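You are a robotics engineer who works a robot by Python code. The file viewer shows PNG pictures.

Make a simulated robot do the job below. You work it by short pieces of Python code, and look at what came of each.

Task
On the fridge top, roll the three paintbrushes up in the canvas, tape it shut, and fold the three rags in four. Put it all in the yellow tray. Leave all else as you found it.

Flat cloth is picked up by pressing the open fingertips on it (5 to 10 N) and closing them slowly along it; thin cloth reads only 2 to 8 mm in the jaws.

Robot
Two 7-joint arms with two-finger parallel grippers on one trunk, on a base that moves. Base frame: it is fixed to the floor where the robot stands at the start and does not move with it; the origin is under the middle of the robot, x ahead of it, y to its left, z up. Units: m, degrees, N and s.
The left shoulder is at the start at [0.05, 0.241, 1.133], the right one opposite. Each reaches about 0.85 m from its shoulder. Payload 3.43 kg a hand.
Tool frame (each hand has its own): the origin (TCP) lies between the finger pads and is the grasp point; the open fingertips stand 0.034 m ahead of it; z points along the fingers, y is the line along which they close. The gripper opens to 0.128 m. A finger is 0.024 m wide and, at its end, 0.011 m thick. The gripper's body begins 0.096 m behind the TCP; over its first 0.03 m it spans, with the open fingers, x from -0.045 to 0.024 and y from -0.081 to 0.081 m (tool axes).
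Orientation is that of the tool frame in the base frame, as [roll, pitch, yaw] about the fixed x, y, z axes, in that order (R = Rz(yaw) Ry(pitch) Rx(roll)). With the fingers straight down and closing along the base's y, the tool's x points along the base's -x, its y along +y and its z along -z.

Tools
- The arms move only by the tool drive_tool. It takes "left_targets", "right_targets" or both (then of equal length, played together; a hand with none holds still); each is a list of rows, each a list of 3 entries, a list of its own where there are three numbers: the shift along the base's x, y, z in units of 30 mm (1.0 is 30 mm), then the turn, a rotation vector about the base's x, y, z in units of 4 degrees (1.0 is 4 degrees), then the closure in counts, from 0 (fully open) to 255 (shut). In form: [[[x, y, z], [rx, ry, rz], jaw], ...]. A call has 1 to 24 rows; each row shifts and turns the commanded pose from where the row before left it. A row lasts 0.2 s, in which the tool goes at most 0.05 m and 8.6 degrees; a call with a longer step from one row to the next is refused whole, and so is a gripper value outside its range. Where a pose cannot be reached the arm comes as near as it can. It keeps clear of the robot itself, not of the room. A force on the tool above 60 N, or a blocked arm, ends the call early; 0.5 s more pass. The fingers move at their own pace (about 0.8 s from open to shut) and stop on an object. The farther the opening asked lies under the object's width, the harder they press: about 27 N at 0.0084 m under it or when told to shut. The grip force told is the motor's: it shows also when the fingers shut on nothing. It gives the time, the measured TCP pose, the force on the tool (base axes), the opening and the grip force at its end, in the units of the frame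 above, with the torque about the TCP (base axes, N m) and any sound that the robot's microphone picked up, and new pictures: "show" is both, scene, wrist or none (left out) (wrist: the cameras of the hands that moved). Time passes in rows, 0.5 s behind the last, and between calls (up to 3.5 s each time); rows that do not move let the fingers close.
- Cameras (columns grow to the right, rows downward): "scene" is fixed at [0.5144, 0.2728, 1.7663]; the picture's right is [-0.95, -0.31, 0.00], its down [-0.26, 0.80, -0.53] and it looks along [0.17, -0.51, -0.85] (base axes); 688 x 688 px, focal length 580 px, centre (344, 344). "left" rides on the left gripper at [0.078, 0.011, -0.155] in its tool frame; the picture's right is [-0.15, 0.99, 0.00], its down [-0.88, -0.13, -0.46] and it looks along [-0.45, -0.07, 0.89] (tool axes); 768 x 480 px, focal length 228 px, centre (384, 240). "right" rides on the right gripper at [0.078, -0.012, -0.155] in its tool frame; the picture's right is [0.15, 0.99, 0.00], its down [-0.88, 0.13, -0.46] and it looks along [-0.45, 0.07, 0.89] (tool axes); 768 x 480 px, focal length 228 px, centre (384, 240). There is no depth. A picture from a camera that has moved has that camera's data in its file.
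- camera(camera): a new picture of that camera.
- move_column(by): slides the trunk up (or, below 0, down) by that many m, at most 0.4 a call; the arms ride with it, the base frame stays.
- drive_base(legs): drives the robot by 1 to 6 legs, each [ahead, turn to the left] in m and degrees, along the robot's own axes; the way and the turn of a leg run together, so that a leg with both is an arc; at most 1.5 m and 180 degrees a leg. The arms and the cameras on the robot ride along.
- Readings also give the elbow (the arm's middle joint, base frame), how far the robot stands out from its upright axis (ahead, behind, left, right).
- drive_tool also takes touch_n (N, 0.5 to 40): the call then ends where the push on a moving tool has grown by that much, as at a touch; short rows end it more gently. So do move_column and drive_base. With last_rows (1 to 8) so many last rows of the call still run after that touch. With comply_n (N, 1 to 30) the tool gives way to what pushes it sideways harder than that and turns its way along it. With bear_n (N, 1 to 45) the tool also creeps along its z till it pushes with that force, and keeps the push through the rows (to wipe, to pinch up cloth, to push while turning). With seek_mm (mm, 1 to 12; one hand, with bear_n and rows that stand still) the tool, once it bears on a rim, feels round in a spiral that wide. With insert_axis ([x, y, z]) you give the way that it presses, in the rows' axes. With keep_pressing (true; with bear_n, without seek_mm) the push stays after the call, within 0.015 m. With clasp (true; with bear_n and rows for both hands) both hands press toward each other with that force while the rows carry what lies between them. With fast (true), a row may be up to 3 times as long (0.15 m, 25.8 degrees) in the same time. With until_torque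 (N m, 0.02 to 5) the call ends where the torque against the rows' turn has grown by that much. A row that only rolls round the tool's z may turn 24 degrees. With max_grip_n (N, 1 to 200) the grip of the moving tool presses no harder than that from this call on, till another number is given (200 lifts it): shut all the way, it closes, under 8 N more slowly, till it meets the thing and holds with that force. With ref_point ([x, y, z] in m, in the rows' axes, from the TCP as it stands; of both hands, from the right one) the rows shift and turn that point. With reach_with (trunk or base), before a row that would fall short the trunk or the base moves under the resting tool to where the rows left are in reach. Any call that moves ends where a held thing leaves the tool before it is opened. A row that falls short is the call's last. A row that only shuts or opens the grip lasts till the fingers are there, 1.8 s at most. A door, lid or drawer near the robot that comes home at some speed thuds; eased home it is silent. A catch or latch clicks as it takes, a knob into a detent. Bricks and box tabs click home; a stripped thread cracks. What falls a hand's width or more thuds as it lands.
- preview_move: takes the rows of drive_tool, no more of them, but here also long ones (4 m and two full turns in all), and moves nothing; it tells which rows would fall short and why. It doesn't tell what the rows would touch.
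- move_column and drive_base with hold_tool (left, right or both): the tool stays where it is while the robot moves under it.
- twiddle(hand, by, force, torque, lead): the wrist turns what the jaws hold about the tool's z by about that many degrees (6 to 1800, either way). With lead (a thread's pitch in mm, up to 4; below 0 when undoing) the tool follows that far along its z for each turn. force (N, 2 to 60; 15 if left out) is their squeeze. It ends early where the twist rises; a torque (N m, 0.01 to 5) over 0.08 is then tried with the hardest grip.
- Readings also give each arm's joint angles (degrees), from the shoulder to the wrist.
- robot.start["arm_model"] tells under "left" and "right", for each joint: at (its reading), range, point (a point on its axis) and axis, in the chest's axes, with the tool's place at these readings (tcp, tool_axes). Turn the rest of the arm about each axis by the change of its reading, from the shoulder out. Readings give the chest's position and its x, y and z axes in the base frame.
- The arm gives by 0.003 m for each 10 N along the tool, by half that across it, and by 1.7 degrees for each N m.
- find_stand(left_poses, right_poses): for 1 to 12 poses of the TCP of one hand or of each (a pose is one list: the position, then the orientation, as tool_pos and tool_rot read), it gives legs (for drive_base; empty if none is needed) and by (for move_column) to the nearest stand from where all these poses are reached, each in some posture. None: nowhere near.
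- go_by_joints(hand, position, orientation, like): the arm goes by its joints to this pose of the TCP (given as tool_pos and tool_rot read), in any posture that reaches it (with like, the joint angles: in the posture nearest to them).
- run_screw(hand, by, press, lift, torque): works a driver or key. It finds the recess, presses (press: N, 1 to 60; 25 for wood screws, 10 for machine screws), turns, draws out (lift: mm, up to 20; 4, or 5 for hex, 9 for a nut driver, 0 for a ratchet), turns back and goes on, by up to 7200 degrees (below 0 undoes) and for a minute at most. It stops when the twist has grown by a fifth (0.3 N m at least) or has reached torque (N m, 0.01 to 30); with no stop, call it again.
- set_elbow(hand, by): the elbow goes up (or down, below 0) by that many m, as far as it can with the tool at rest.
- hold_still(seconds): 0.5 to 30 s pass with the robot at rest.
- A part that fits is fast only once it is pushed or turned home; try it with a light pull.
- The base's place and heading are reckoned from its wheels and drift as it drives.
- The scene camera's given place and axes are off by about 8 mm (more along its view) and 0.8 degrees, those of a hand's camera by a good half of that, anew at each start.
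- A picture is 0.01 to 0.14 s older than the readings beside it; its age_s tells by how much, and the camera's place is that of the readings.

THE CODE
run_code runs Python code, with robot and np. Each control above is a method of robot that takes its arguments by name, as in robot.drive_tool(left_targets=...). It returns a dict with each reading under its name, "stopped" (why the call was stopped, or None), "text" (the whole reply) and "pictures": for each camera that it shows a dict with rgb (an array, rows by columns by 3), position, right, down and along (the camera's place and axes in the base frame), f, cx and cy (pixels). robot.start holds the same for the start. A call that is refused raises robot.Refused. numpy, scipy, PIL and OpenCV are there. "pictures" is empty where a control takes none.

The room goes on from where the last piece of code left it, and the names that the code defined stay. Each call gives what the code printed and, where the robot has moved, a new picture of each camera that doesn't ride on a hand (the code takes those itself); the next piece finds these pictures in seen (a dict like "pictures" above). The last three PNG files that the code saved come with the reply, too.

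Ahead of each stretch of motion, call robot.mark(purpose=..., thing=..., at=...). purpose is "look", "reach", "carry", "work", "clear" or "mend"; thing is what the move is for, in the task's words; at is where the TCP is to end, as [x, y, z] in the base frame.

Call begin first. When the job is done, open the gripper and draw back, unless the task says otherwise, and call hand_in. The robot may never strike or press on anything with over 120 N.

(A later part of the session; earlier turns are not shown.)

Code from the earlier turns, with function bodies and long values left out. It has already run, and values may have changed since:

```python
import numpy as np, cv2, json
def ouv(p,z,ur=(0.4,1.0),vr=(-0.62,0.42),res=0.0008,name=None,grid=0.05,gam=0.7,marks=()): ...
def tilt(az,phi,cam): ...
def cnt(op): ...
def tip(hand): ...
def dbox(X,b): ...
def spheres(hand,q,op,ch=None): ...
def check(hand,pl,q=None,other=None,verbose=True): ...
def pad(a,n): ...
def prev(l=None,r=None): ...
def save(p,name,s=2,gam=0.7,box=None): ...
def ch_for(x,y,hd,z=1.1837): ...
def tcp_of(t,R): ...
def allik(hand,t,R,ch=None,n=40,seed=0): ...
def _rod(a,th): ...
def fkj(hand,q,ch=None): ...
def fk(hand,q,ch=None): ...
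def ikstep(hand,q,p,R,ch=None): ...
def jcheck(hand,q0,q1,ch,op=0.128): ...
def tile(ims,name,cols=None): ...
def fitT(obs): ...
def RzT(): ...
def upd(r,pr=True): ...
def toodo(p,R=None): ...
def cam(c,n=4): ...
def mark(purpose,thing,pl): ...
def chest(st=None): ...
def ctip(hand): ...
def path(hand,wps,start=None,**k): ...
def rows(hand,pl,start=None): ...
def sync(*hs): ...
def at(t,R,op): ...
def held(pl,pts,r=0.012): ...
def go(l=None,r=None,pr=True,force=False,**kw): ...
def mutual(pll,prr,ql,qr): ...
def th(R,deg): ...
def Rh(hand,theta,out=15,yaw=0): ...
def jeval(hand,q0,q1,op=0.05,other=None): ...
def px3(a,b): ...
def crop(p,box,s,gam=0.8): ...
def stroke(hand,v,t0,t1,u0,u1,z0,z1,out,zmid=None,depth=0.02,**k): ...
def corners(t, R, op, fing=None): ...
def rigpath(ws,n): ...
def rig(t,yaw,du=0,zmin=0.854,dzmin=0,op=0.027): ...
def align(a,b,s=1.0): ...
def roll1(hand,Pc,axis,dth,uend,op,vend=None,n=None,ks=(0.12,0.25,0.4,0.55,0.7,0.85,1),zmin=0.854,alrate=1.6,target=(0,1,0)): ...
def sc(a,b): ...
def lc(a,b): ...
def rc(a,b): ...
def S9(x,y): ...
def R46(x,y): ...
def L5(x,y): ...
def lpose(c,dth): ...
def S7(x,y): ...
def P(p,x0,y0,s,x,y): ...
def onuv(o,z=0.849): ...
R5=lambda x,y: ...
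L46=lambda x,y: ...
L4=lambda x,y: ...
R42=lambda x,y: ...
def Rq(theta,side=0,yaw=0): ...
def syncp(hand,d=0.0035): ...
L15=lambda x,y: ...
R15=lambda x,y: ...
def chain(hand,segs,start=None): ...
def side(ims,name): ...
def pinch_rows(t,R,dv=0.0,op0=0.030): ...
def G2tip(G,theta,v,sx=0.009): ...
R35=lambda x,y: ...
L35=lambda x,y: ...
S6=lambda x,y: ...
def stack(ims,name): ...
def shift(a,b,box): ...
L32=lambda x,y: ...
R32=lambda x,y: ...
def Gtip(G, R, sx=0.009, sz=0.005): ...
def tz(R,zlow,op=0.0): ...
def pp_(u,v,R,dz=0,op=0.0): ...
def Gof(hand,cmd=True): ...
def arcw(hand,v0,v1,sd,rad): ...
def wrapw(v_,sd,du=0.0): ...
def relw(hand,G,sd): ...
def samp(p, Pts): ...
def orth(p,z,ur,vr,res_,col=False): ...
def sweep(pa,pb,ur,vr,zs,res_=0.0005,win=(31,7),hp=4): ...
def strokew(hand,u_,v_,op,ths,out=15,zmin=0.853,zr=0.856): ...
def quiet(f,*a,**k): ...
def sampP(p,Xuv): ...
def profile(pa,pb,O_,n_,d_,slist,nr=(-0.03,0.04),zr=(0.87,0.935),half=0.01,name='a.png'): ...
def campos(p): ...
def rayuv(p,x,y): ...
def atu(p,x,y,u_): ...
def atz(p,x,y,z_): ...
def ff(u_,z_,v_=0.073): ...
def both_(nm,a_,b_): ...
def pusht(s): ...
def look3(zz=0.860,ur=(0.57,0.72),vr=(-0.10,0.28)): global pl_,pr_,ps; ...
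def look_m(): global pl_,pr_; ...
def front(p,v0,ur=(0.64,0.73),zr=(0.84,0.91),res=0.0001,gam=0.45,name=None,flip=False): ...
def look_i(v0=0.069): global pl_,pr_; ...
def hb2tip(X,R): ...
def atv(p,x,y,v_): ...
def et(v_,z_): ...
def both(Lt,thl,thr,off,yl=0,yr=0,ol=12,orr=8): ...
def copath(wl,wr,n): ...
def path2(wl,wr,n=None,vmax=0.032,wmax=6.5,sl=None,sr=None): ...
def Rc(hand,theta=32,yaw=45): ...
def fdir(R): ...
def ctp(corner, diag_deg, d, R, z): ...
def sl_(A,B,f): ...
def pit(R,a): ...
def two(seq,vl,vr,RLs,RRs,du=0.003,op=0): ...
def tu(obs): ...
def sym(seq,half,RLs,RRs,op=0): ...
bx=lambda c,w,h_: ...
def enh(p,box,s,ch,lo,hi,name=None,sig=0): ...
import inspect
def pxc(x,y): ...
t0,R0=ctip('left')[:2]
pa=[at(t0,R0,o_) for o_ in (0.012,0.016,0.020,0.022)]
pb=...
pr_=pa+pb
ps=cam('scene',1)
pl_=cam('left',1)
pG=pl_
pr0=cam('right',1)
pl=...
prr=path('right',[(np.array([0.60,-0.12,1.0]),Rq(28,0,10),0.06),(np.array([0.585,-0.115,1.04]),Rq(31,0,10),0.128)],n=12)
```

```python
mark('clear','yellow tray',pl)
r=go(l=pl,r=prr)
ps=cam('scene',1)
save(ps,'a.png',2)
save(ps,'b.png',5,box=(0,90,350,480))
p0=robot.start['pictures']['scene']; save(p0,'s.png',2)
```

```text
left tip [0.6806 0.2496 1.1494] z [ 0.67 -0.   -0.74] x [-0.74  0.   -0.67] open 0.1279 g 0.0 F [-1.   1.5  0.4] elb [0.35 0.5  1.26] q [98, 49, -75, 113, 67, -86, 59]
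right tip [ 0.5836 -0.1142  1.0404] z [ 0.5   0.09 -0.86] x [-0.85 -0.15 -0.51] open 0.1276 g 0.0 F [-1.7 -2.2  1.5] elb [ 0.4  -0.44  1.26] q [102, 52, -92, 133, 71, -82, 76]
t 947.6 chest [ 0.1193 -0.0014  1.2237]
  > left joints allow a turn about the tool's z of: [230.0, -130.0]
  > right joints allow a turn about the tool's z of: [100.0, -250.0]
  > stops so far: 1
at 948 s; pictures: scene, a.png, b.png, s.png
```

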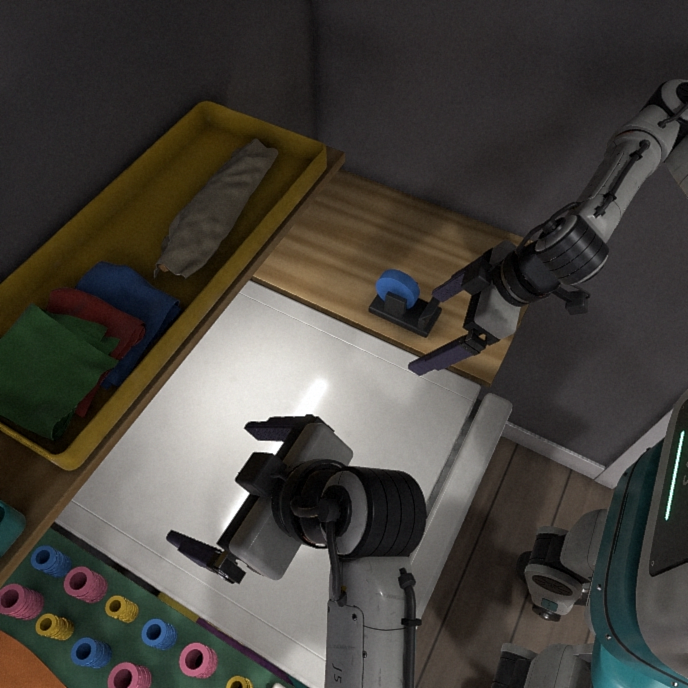

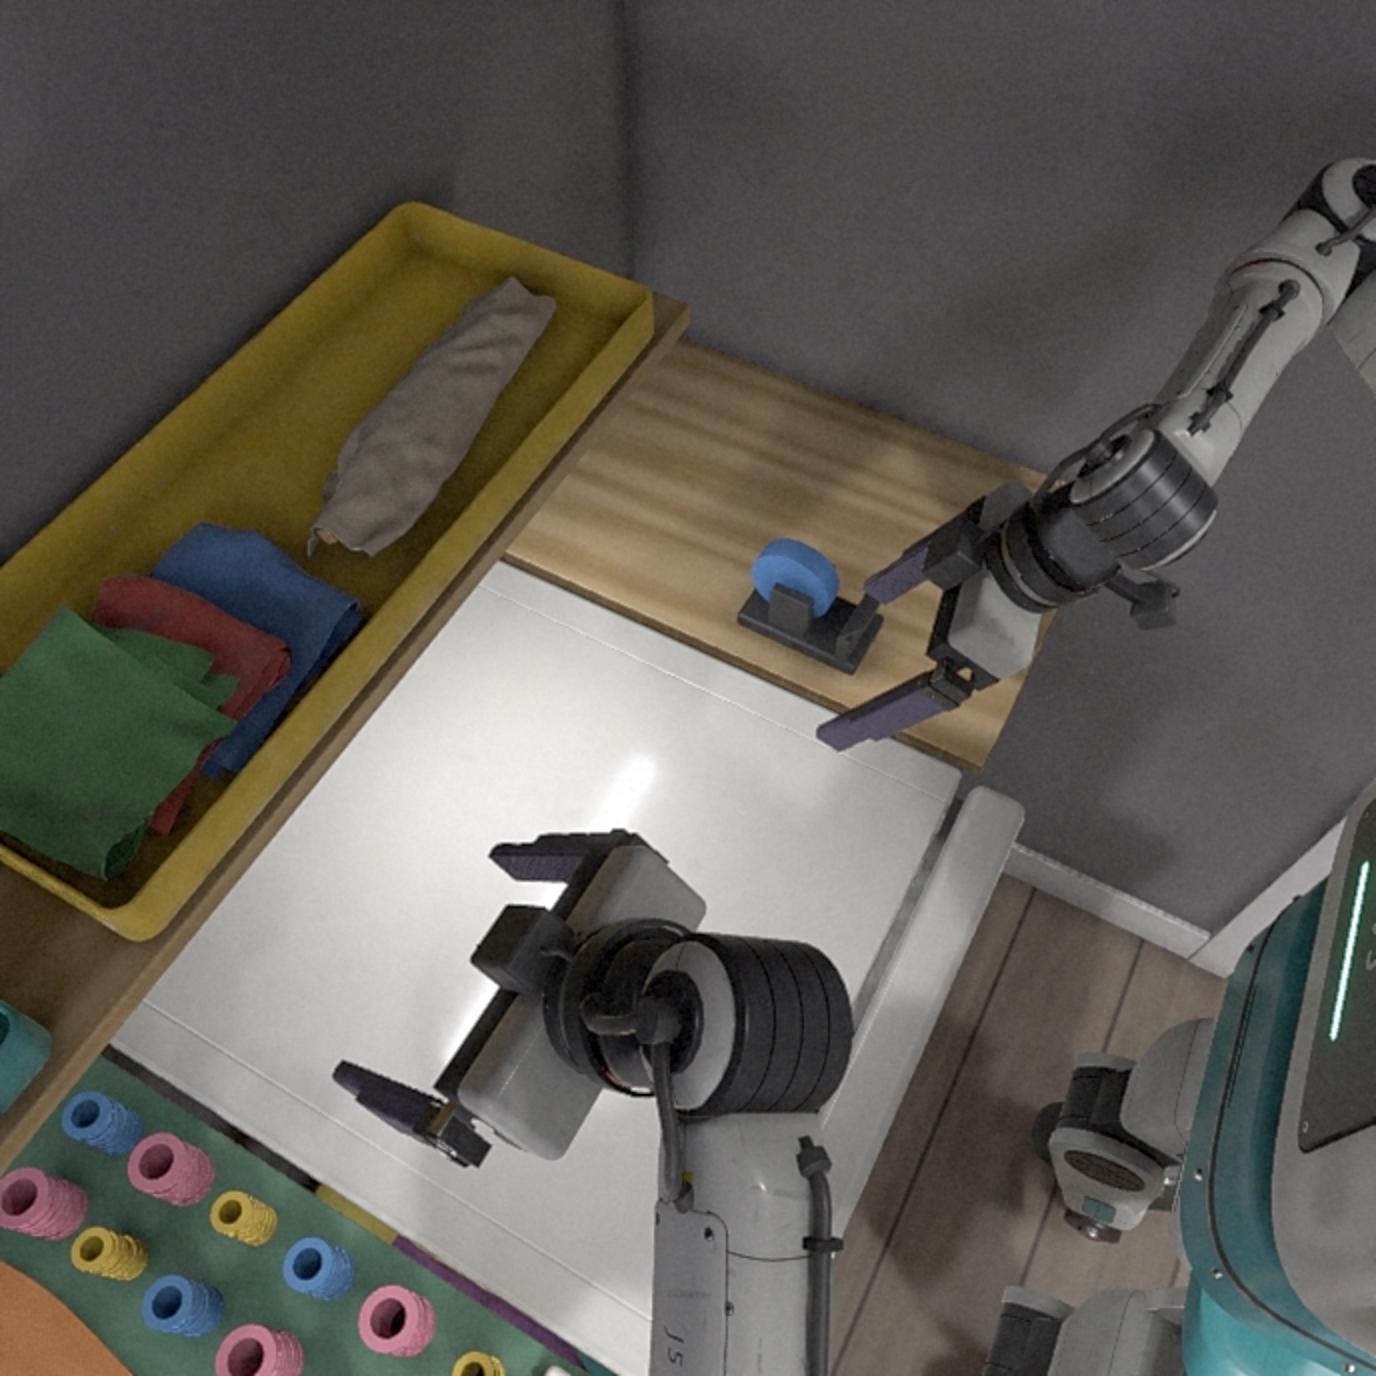

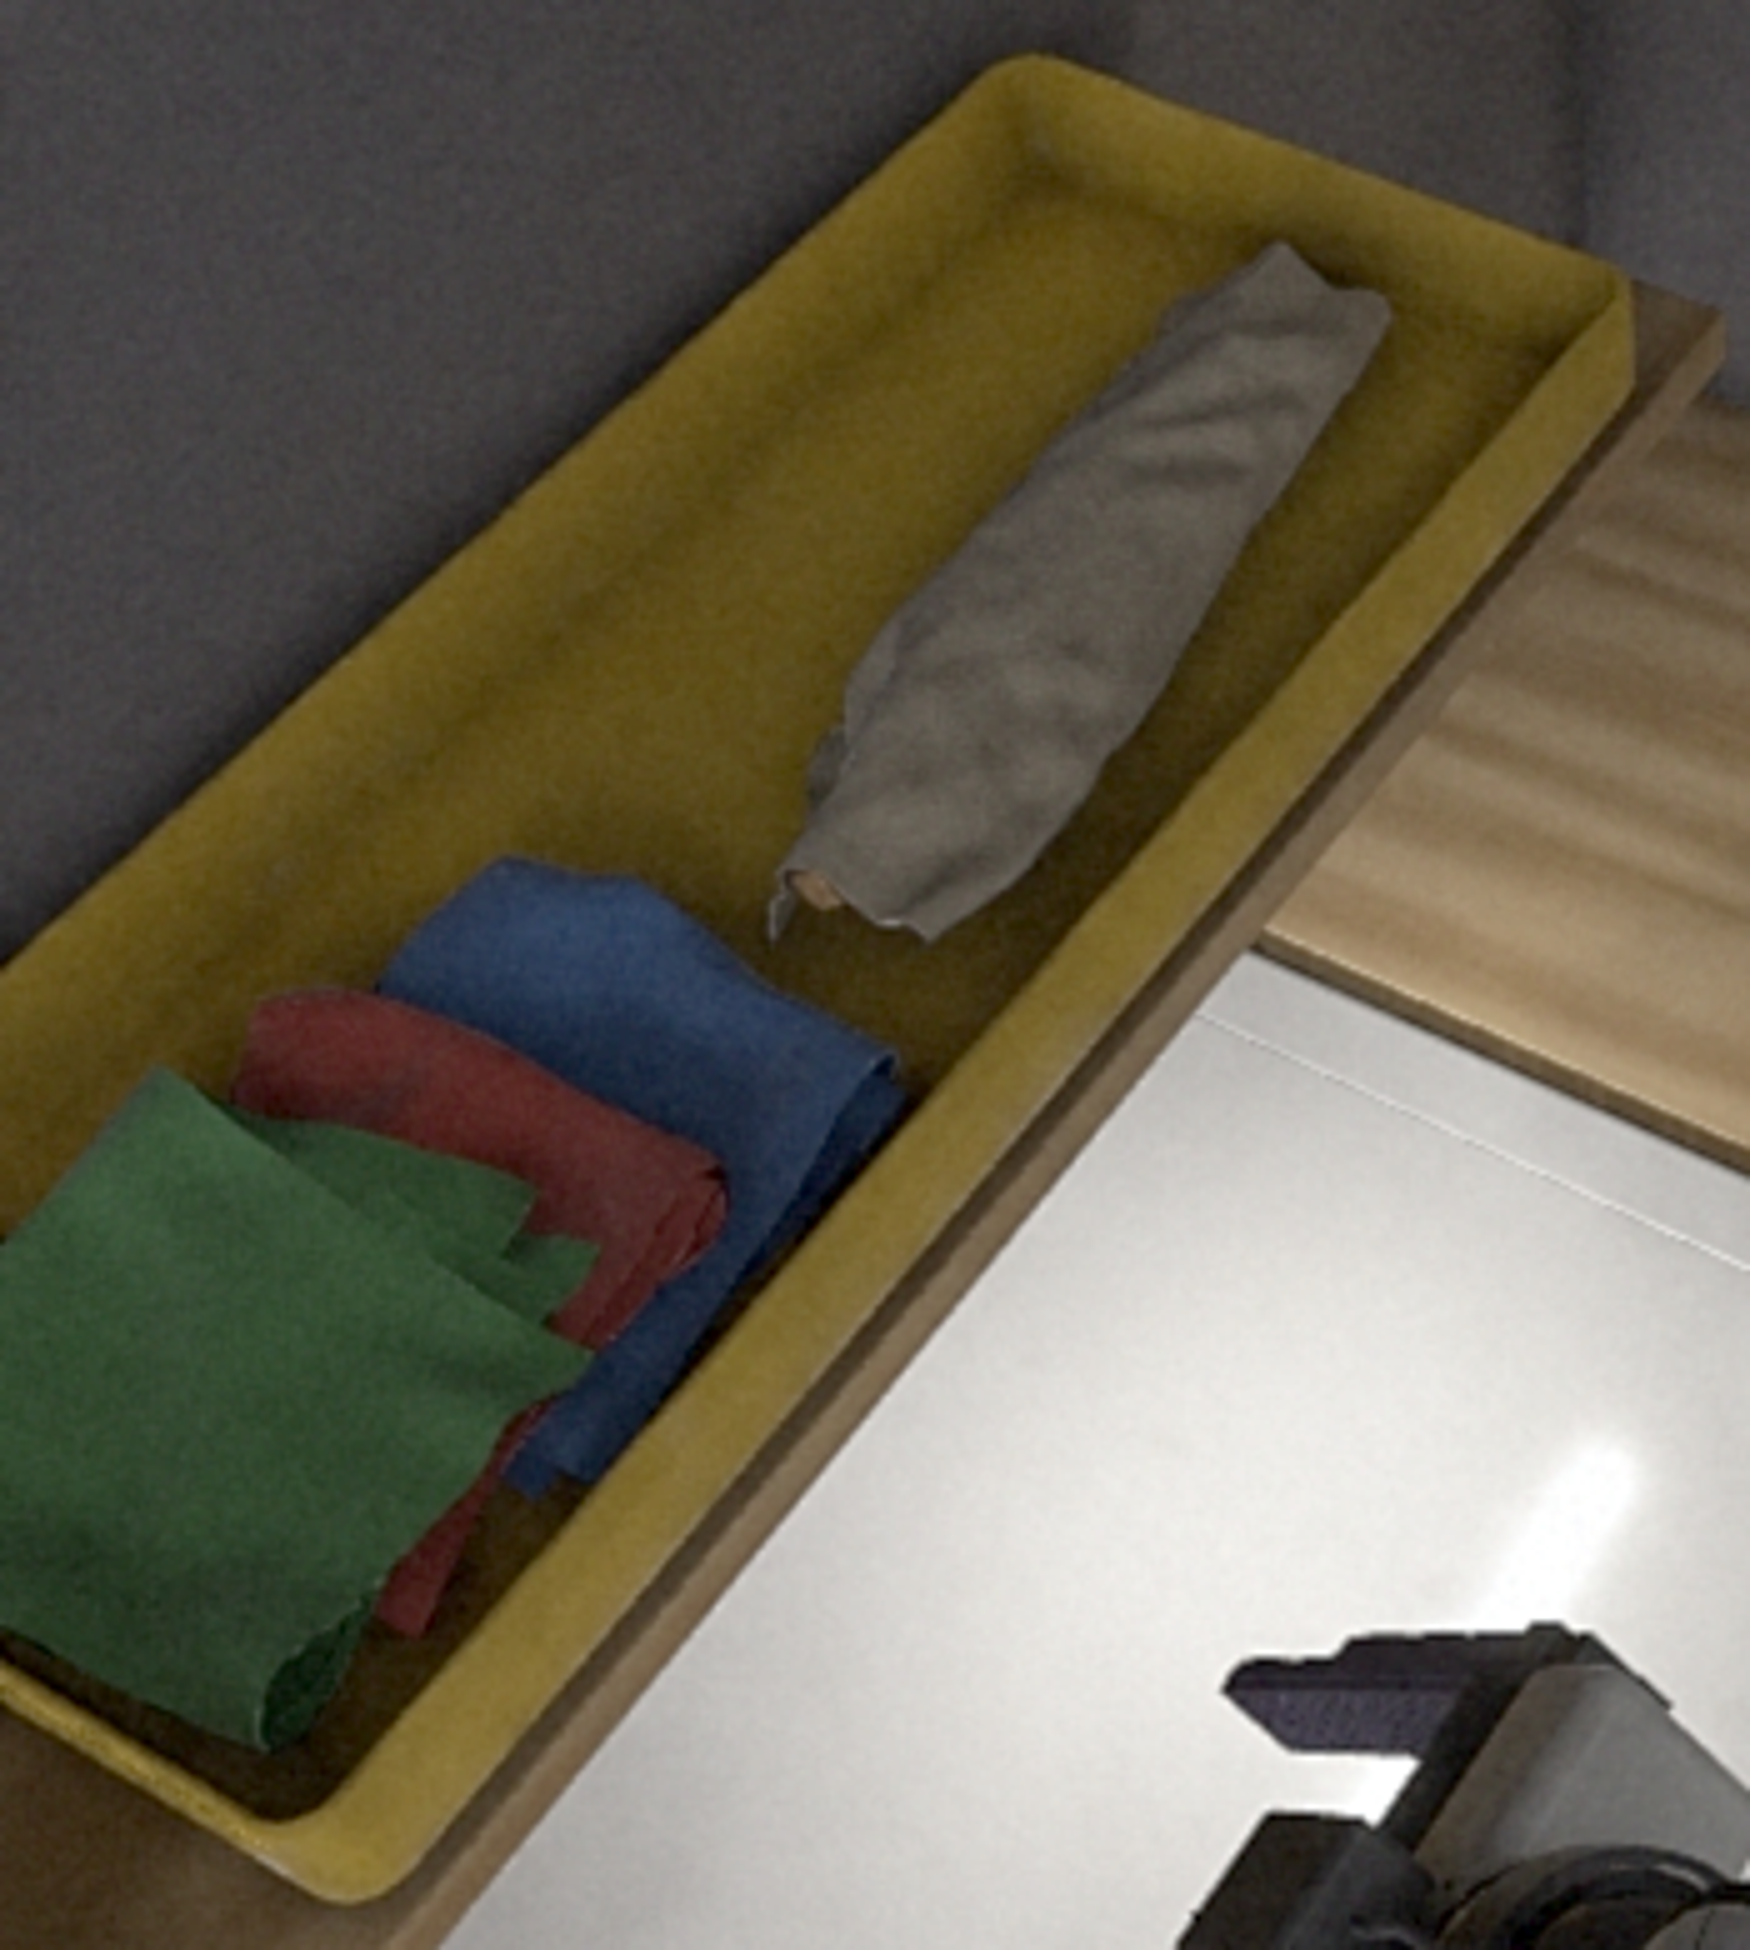

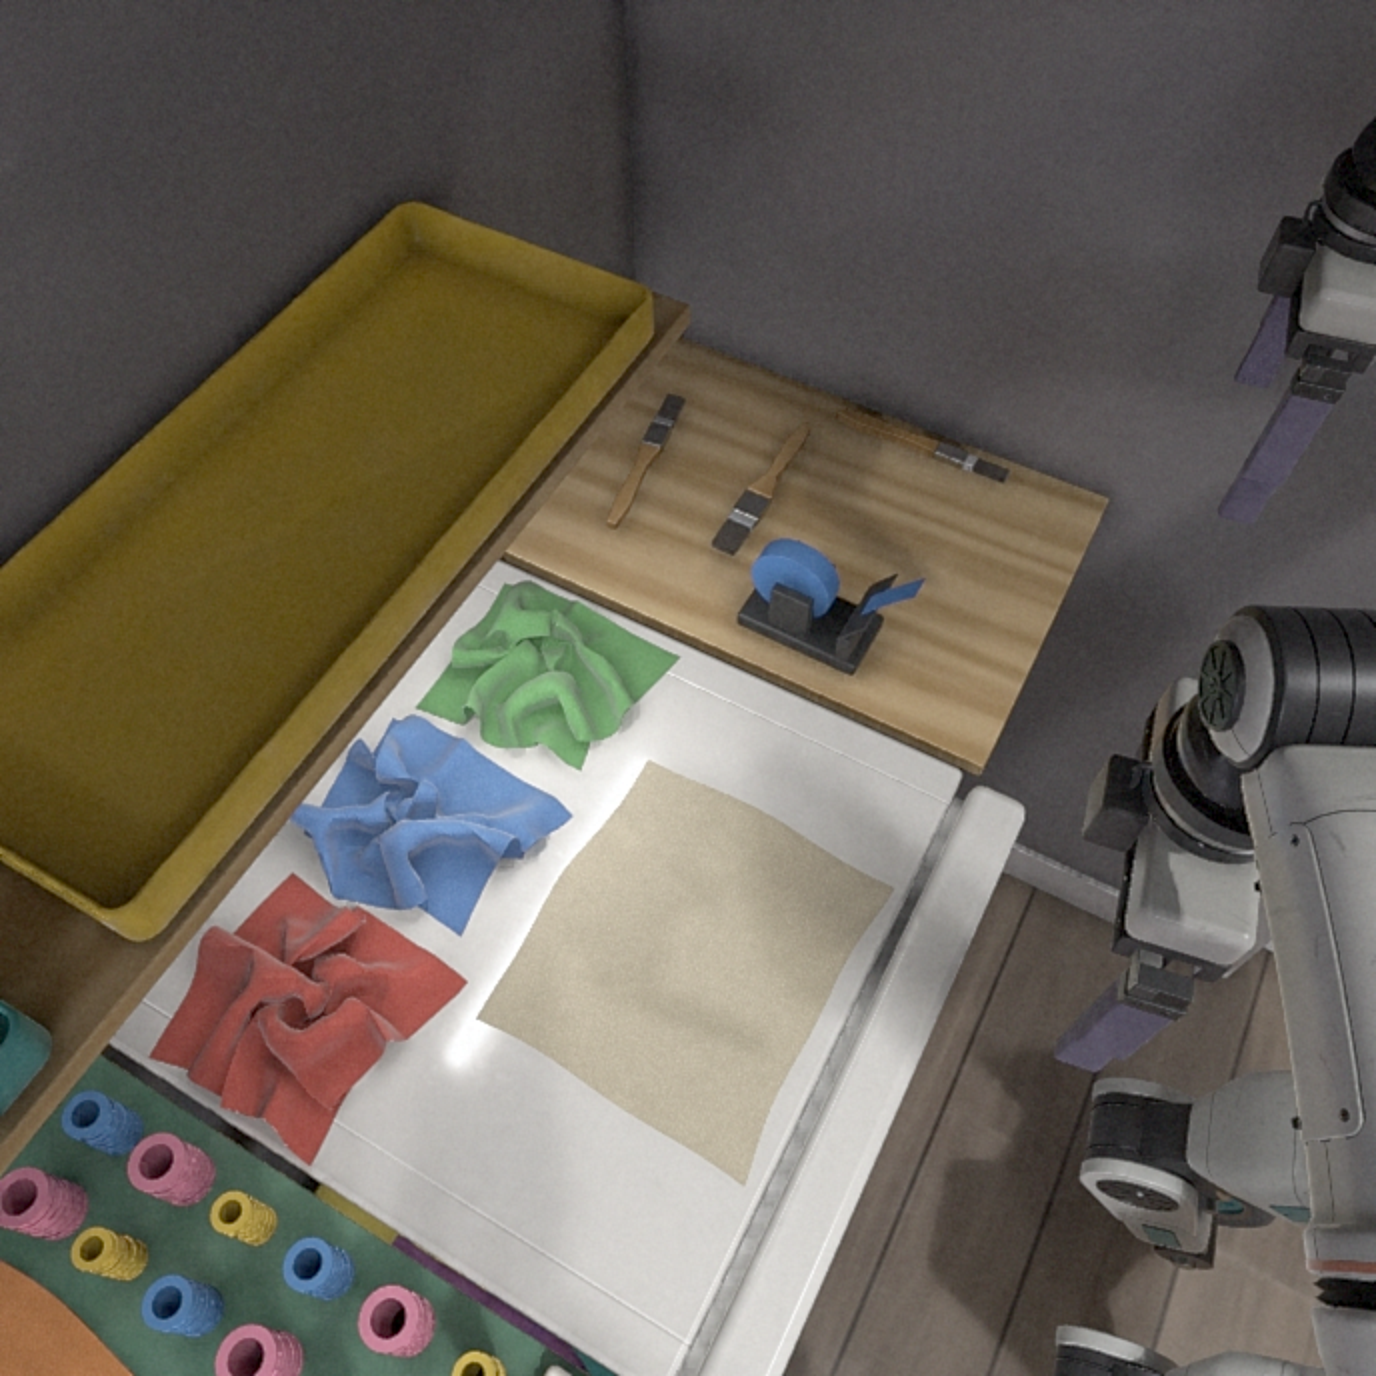

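```python
def pS(x,y): return (x/5,90+y/5)
def pGc(x,y): return (170+x/5,40+y/5)
pairs=dict(top1=((598,1355),(415,428)),low1=((598,1245),(335,532)),low2=((537,1188),(397,597)),top2=((558,1312),(412,515)),far=((160,1066),(695,825)),spine_near=((265,1750),(1125,330)))
pts={}
for k,(a,b) in pairs.items():
    try:
        o1=(ps,)+pS(*a); o2=(pG,)+pGc(*b)
        q=tu([o1,o2]); pts[k]=q; print(k,q)
    except Exception as e: print(k,'err',e); break
ouv(ps,1.205,(0.79,1.03),(-0.24,0.34),0.0004,'o.png',0.05,0.8)
pl_=cam('left',1); pr0=cam('right',1)
save(pl_,'c.png',2); save(pr0,'d.png',2)
```

```text
top1 (array([0.844, 0.198, 1.198]), [0.0012, 0.0012])
low1 (array([0.862, 0.175, 1.2  ]), [0.0005, 0.0005])
low2 (array([0.888, 0.169, 1.197]), [0.0009, 0.0009])
top2 (array([0.852, 0.194, 1.207]), [0.001, 0.001])
far (array([0.968, 0.193, 1.222]), [0.0001, 0.0001])
spine_near (array([0.837, 0.303, 1.206]), [0.0028, 0.0028])
at 948 s; pictures: o.png, c.png, d.png
```

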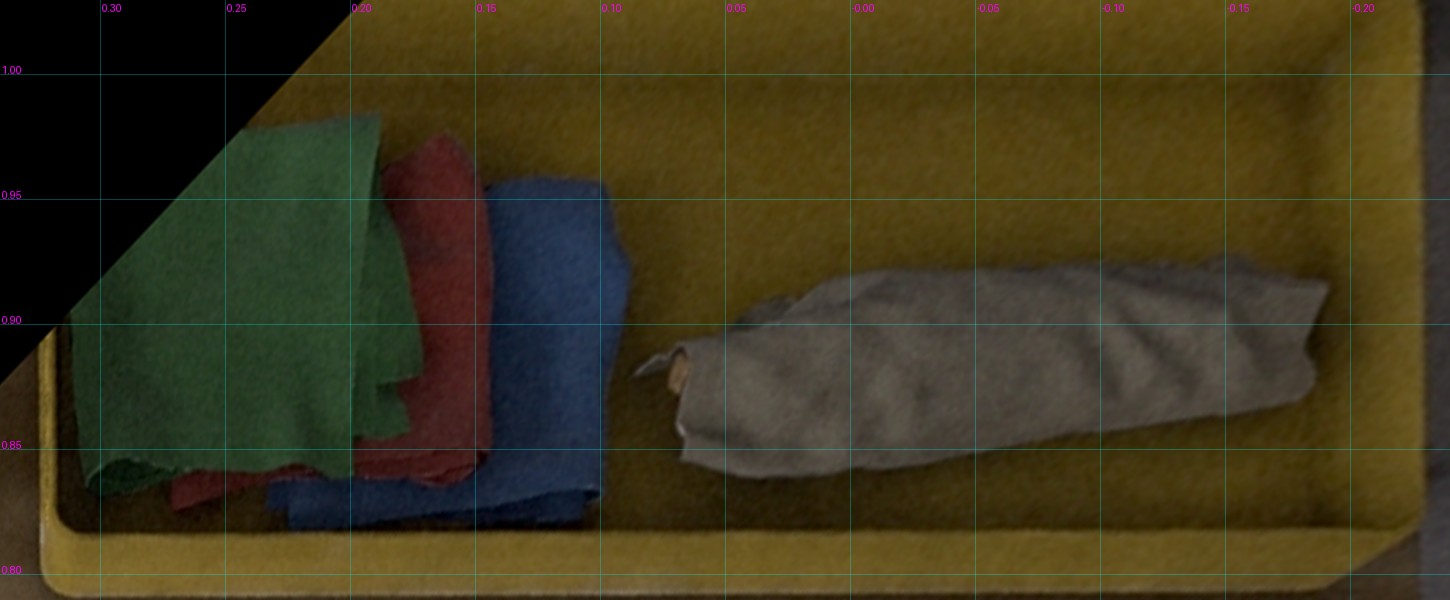

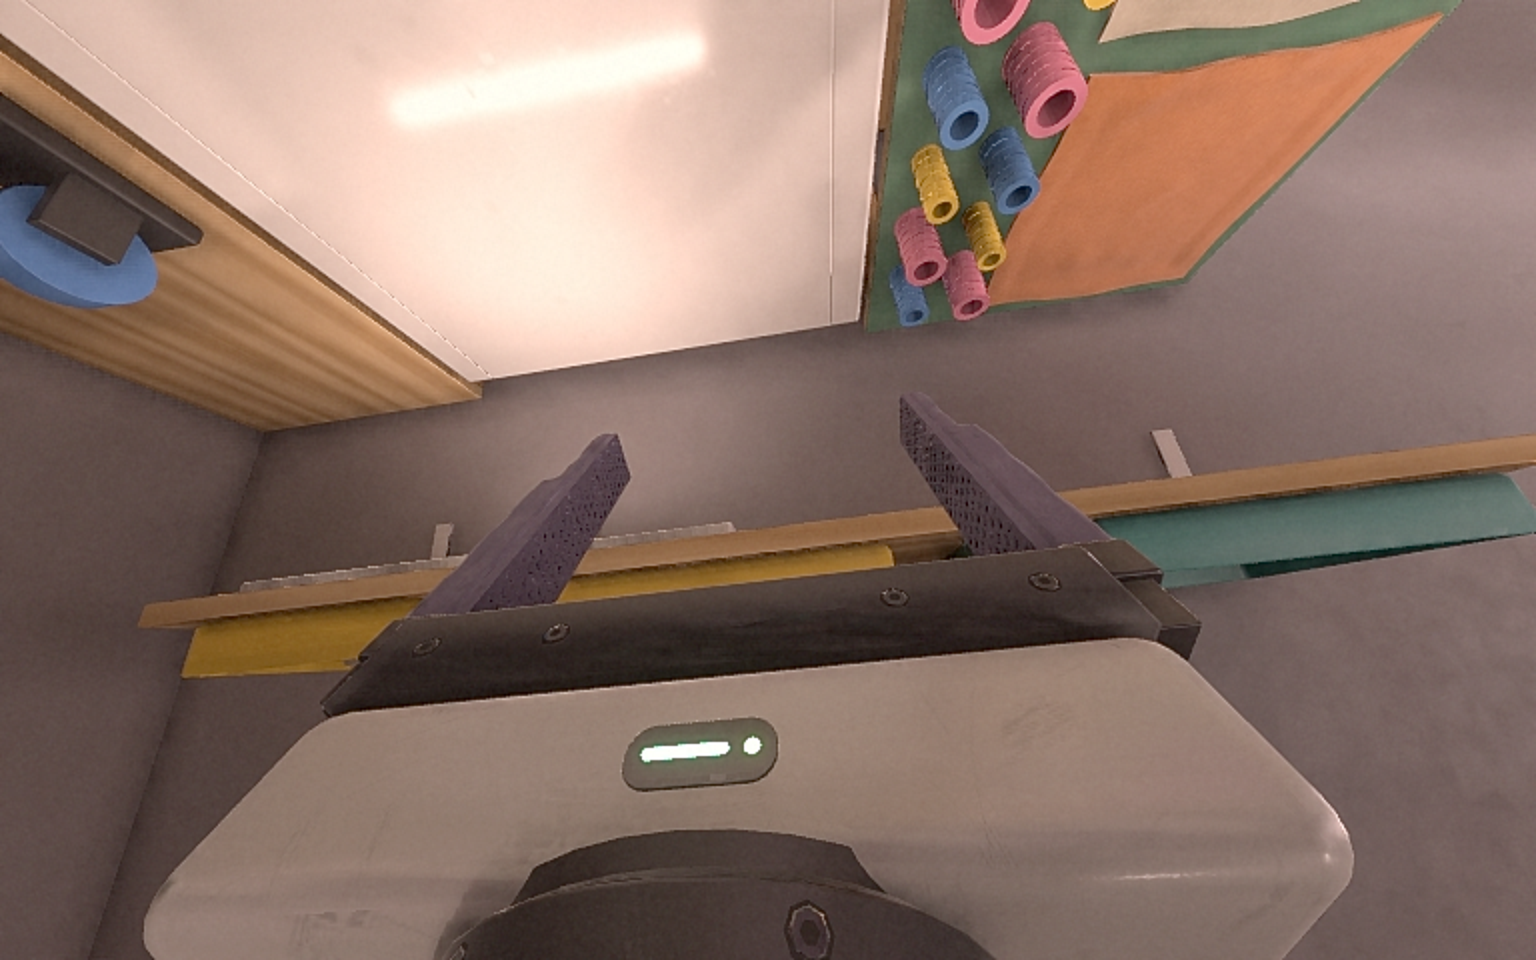

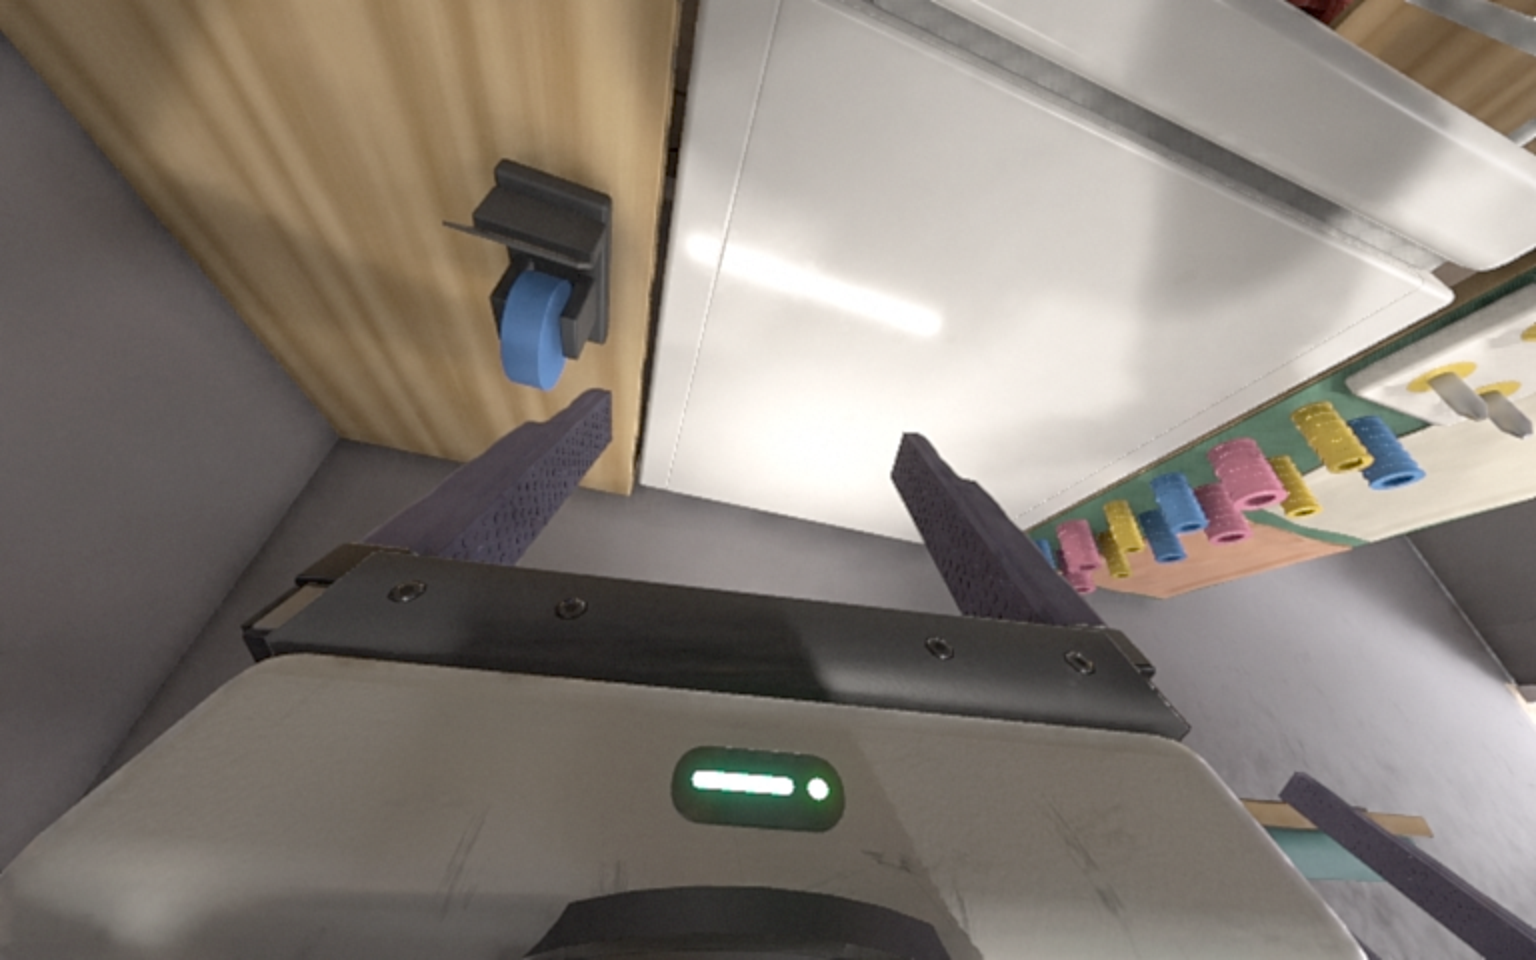

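```python
ps8=cam('scene',12)
save(ps8,'a.png',14,box=(10,285,140,415))
save(pG,'b.png',16,box=(220,105,330,215))
ouv(ps8,1.20,(0.82,1.0),(0.12,0.32),0.00015,'o.png',0.02,0.6)
```

```text
at 948 s; pictures: a.png, b.png, o.png
```

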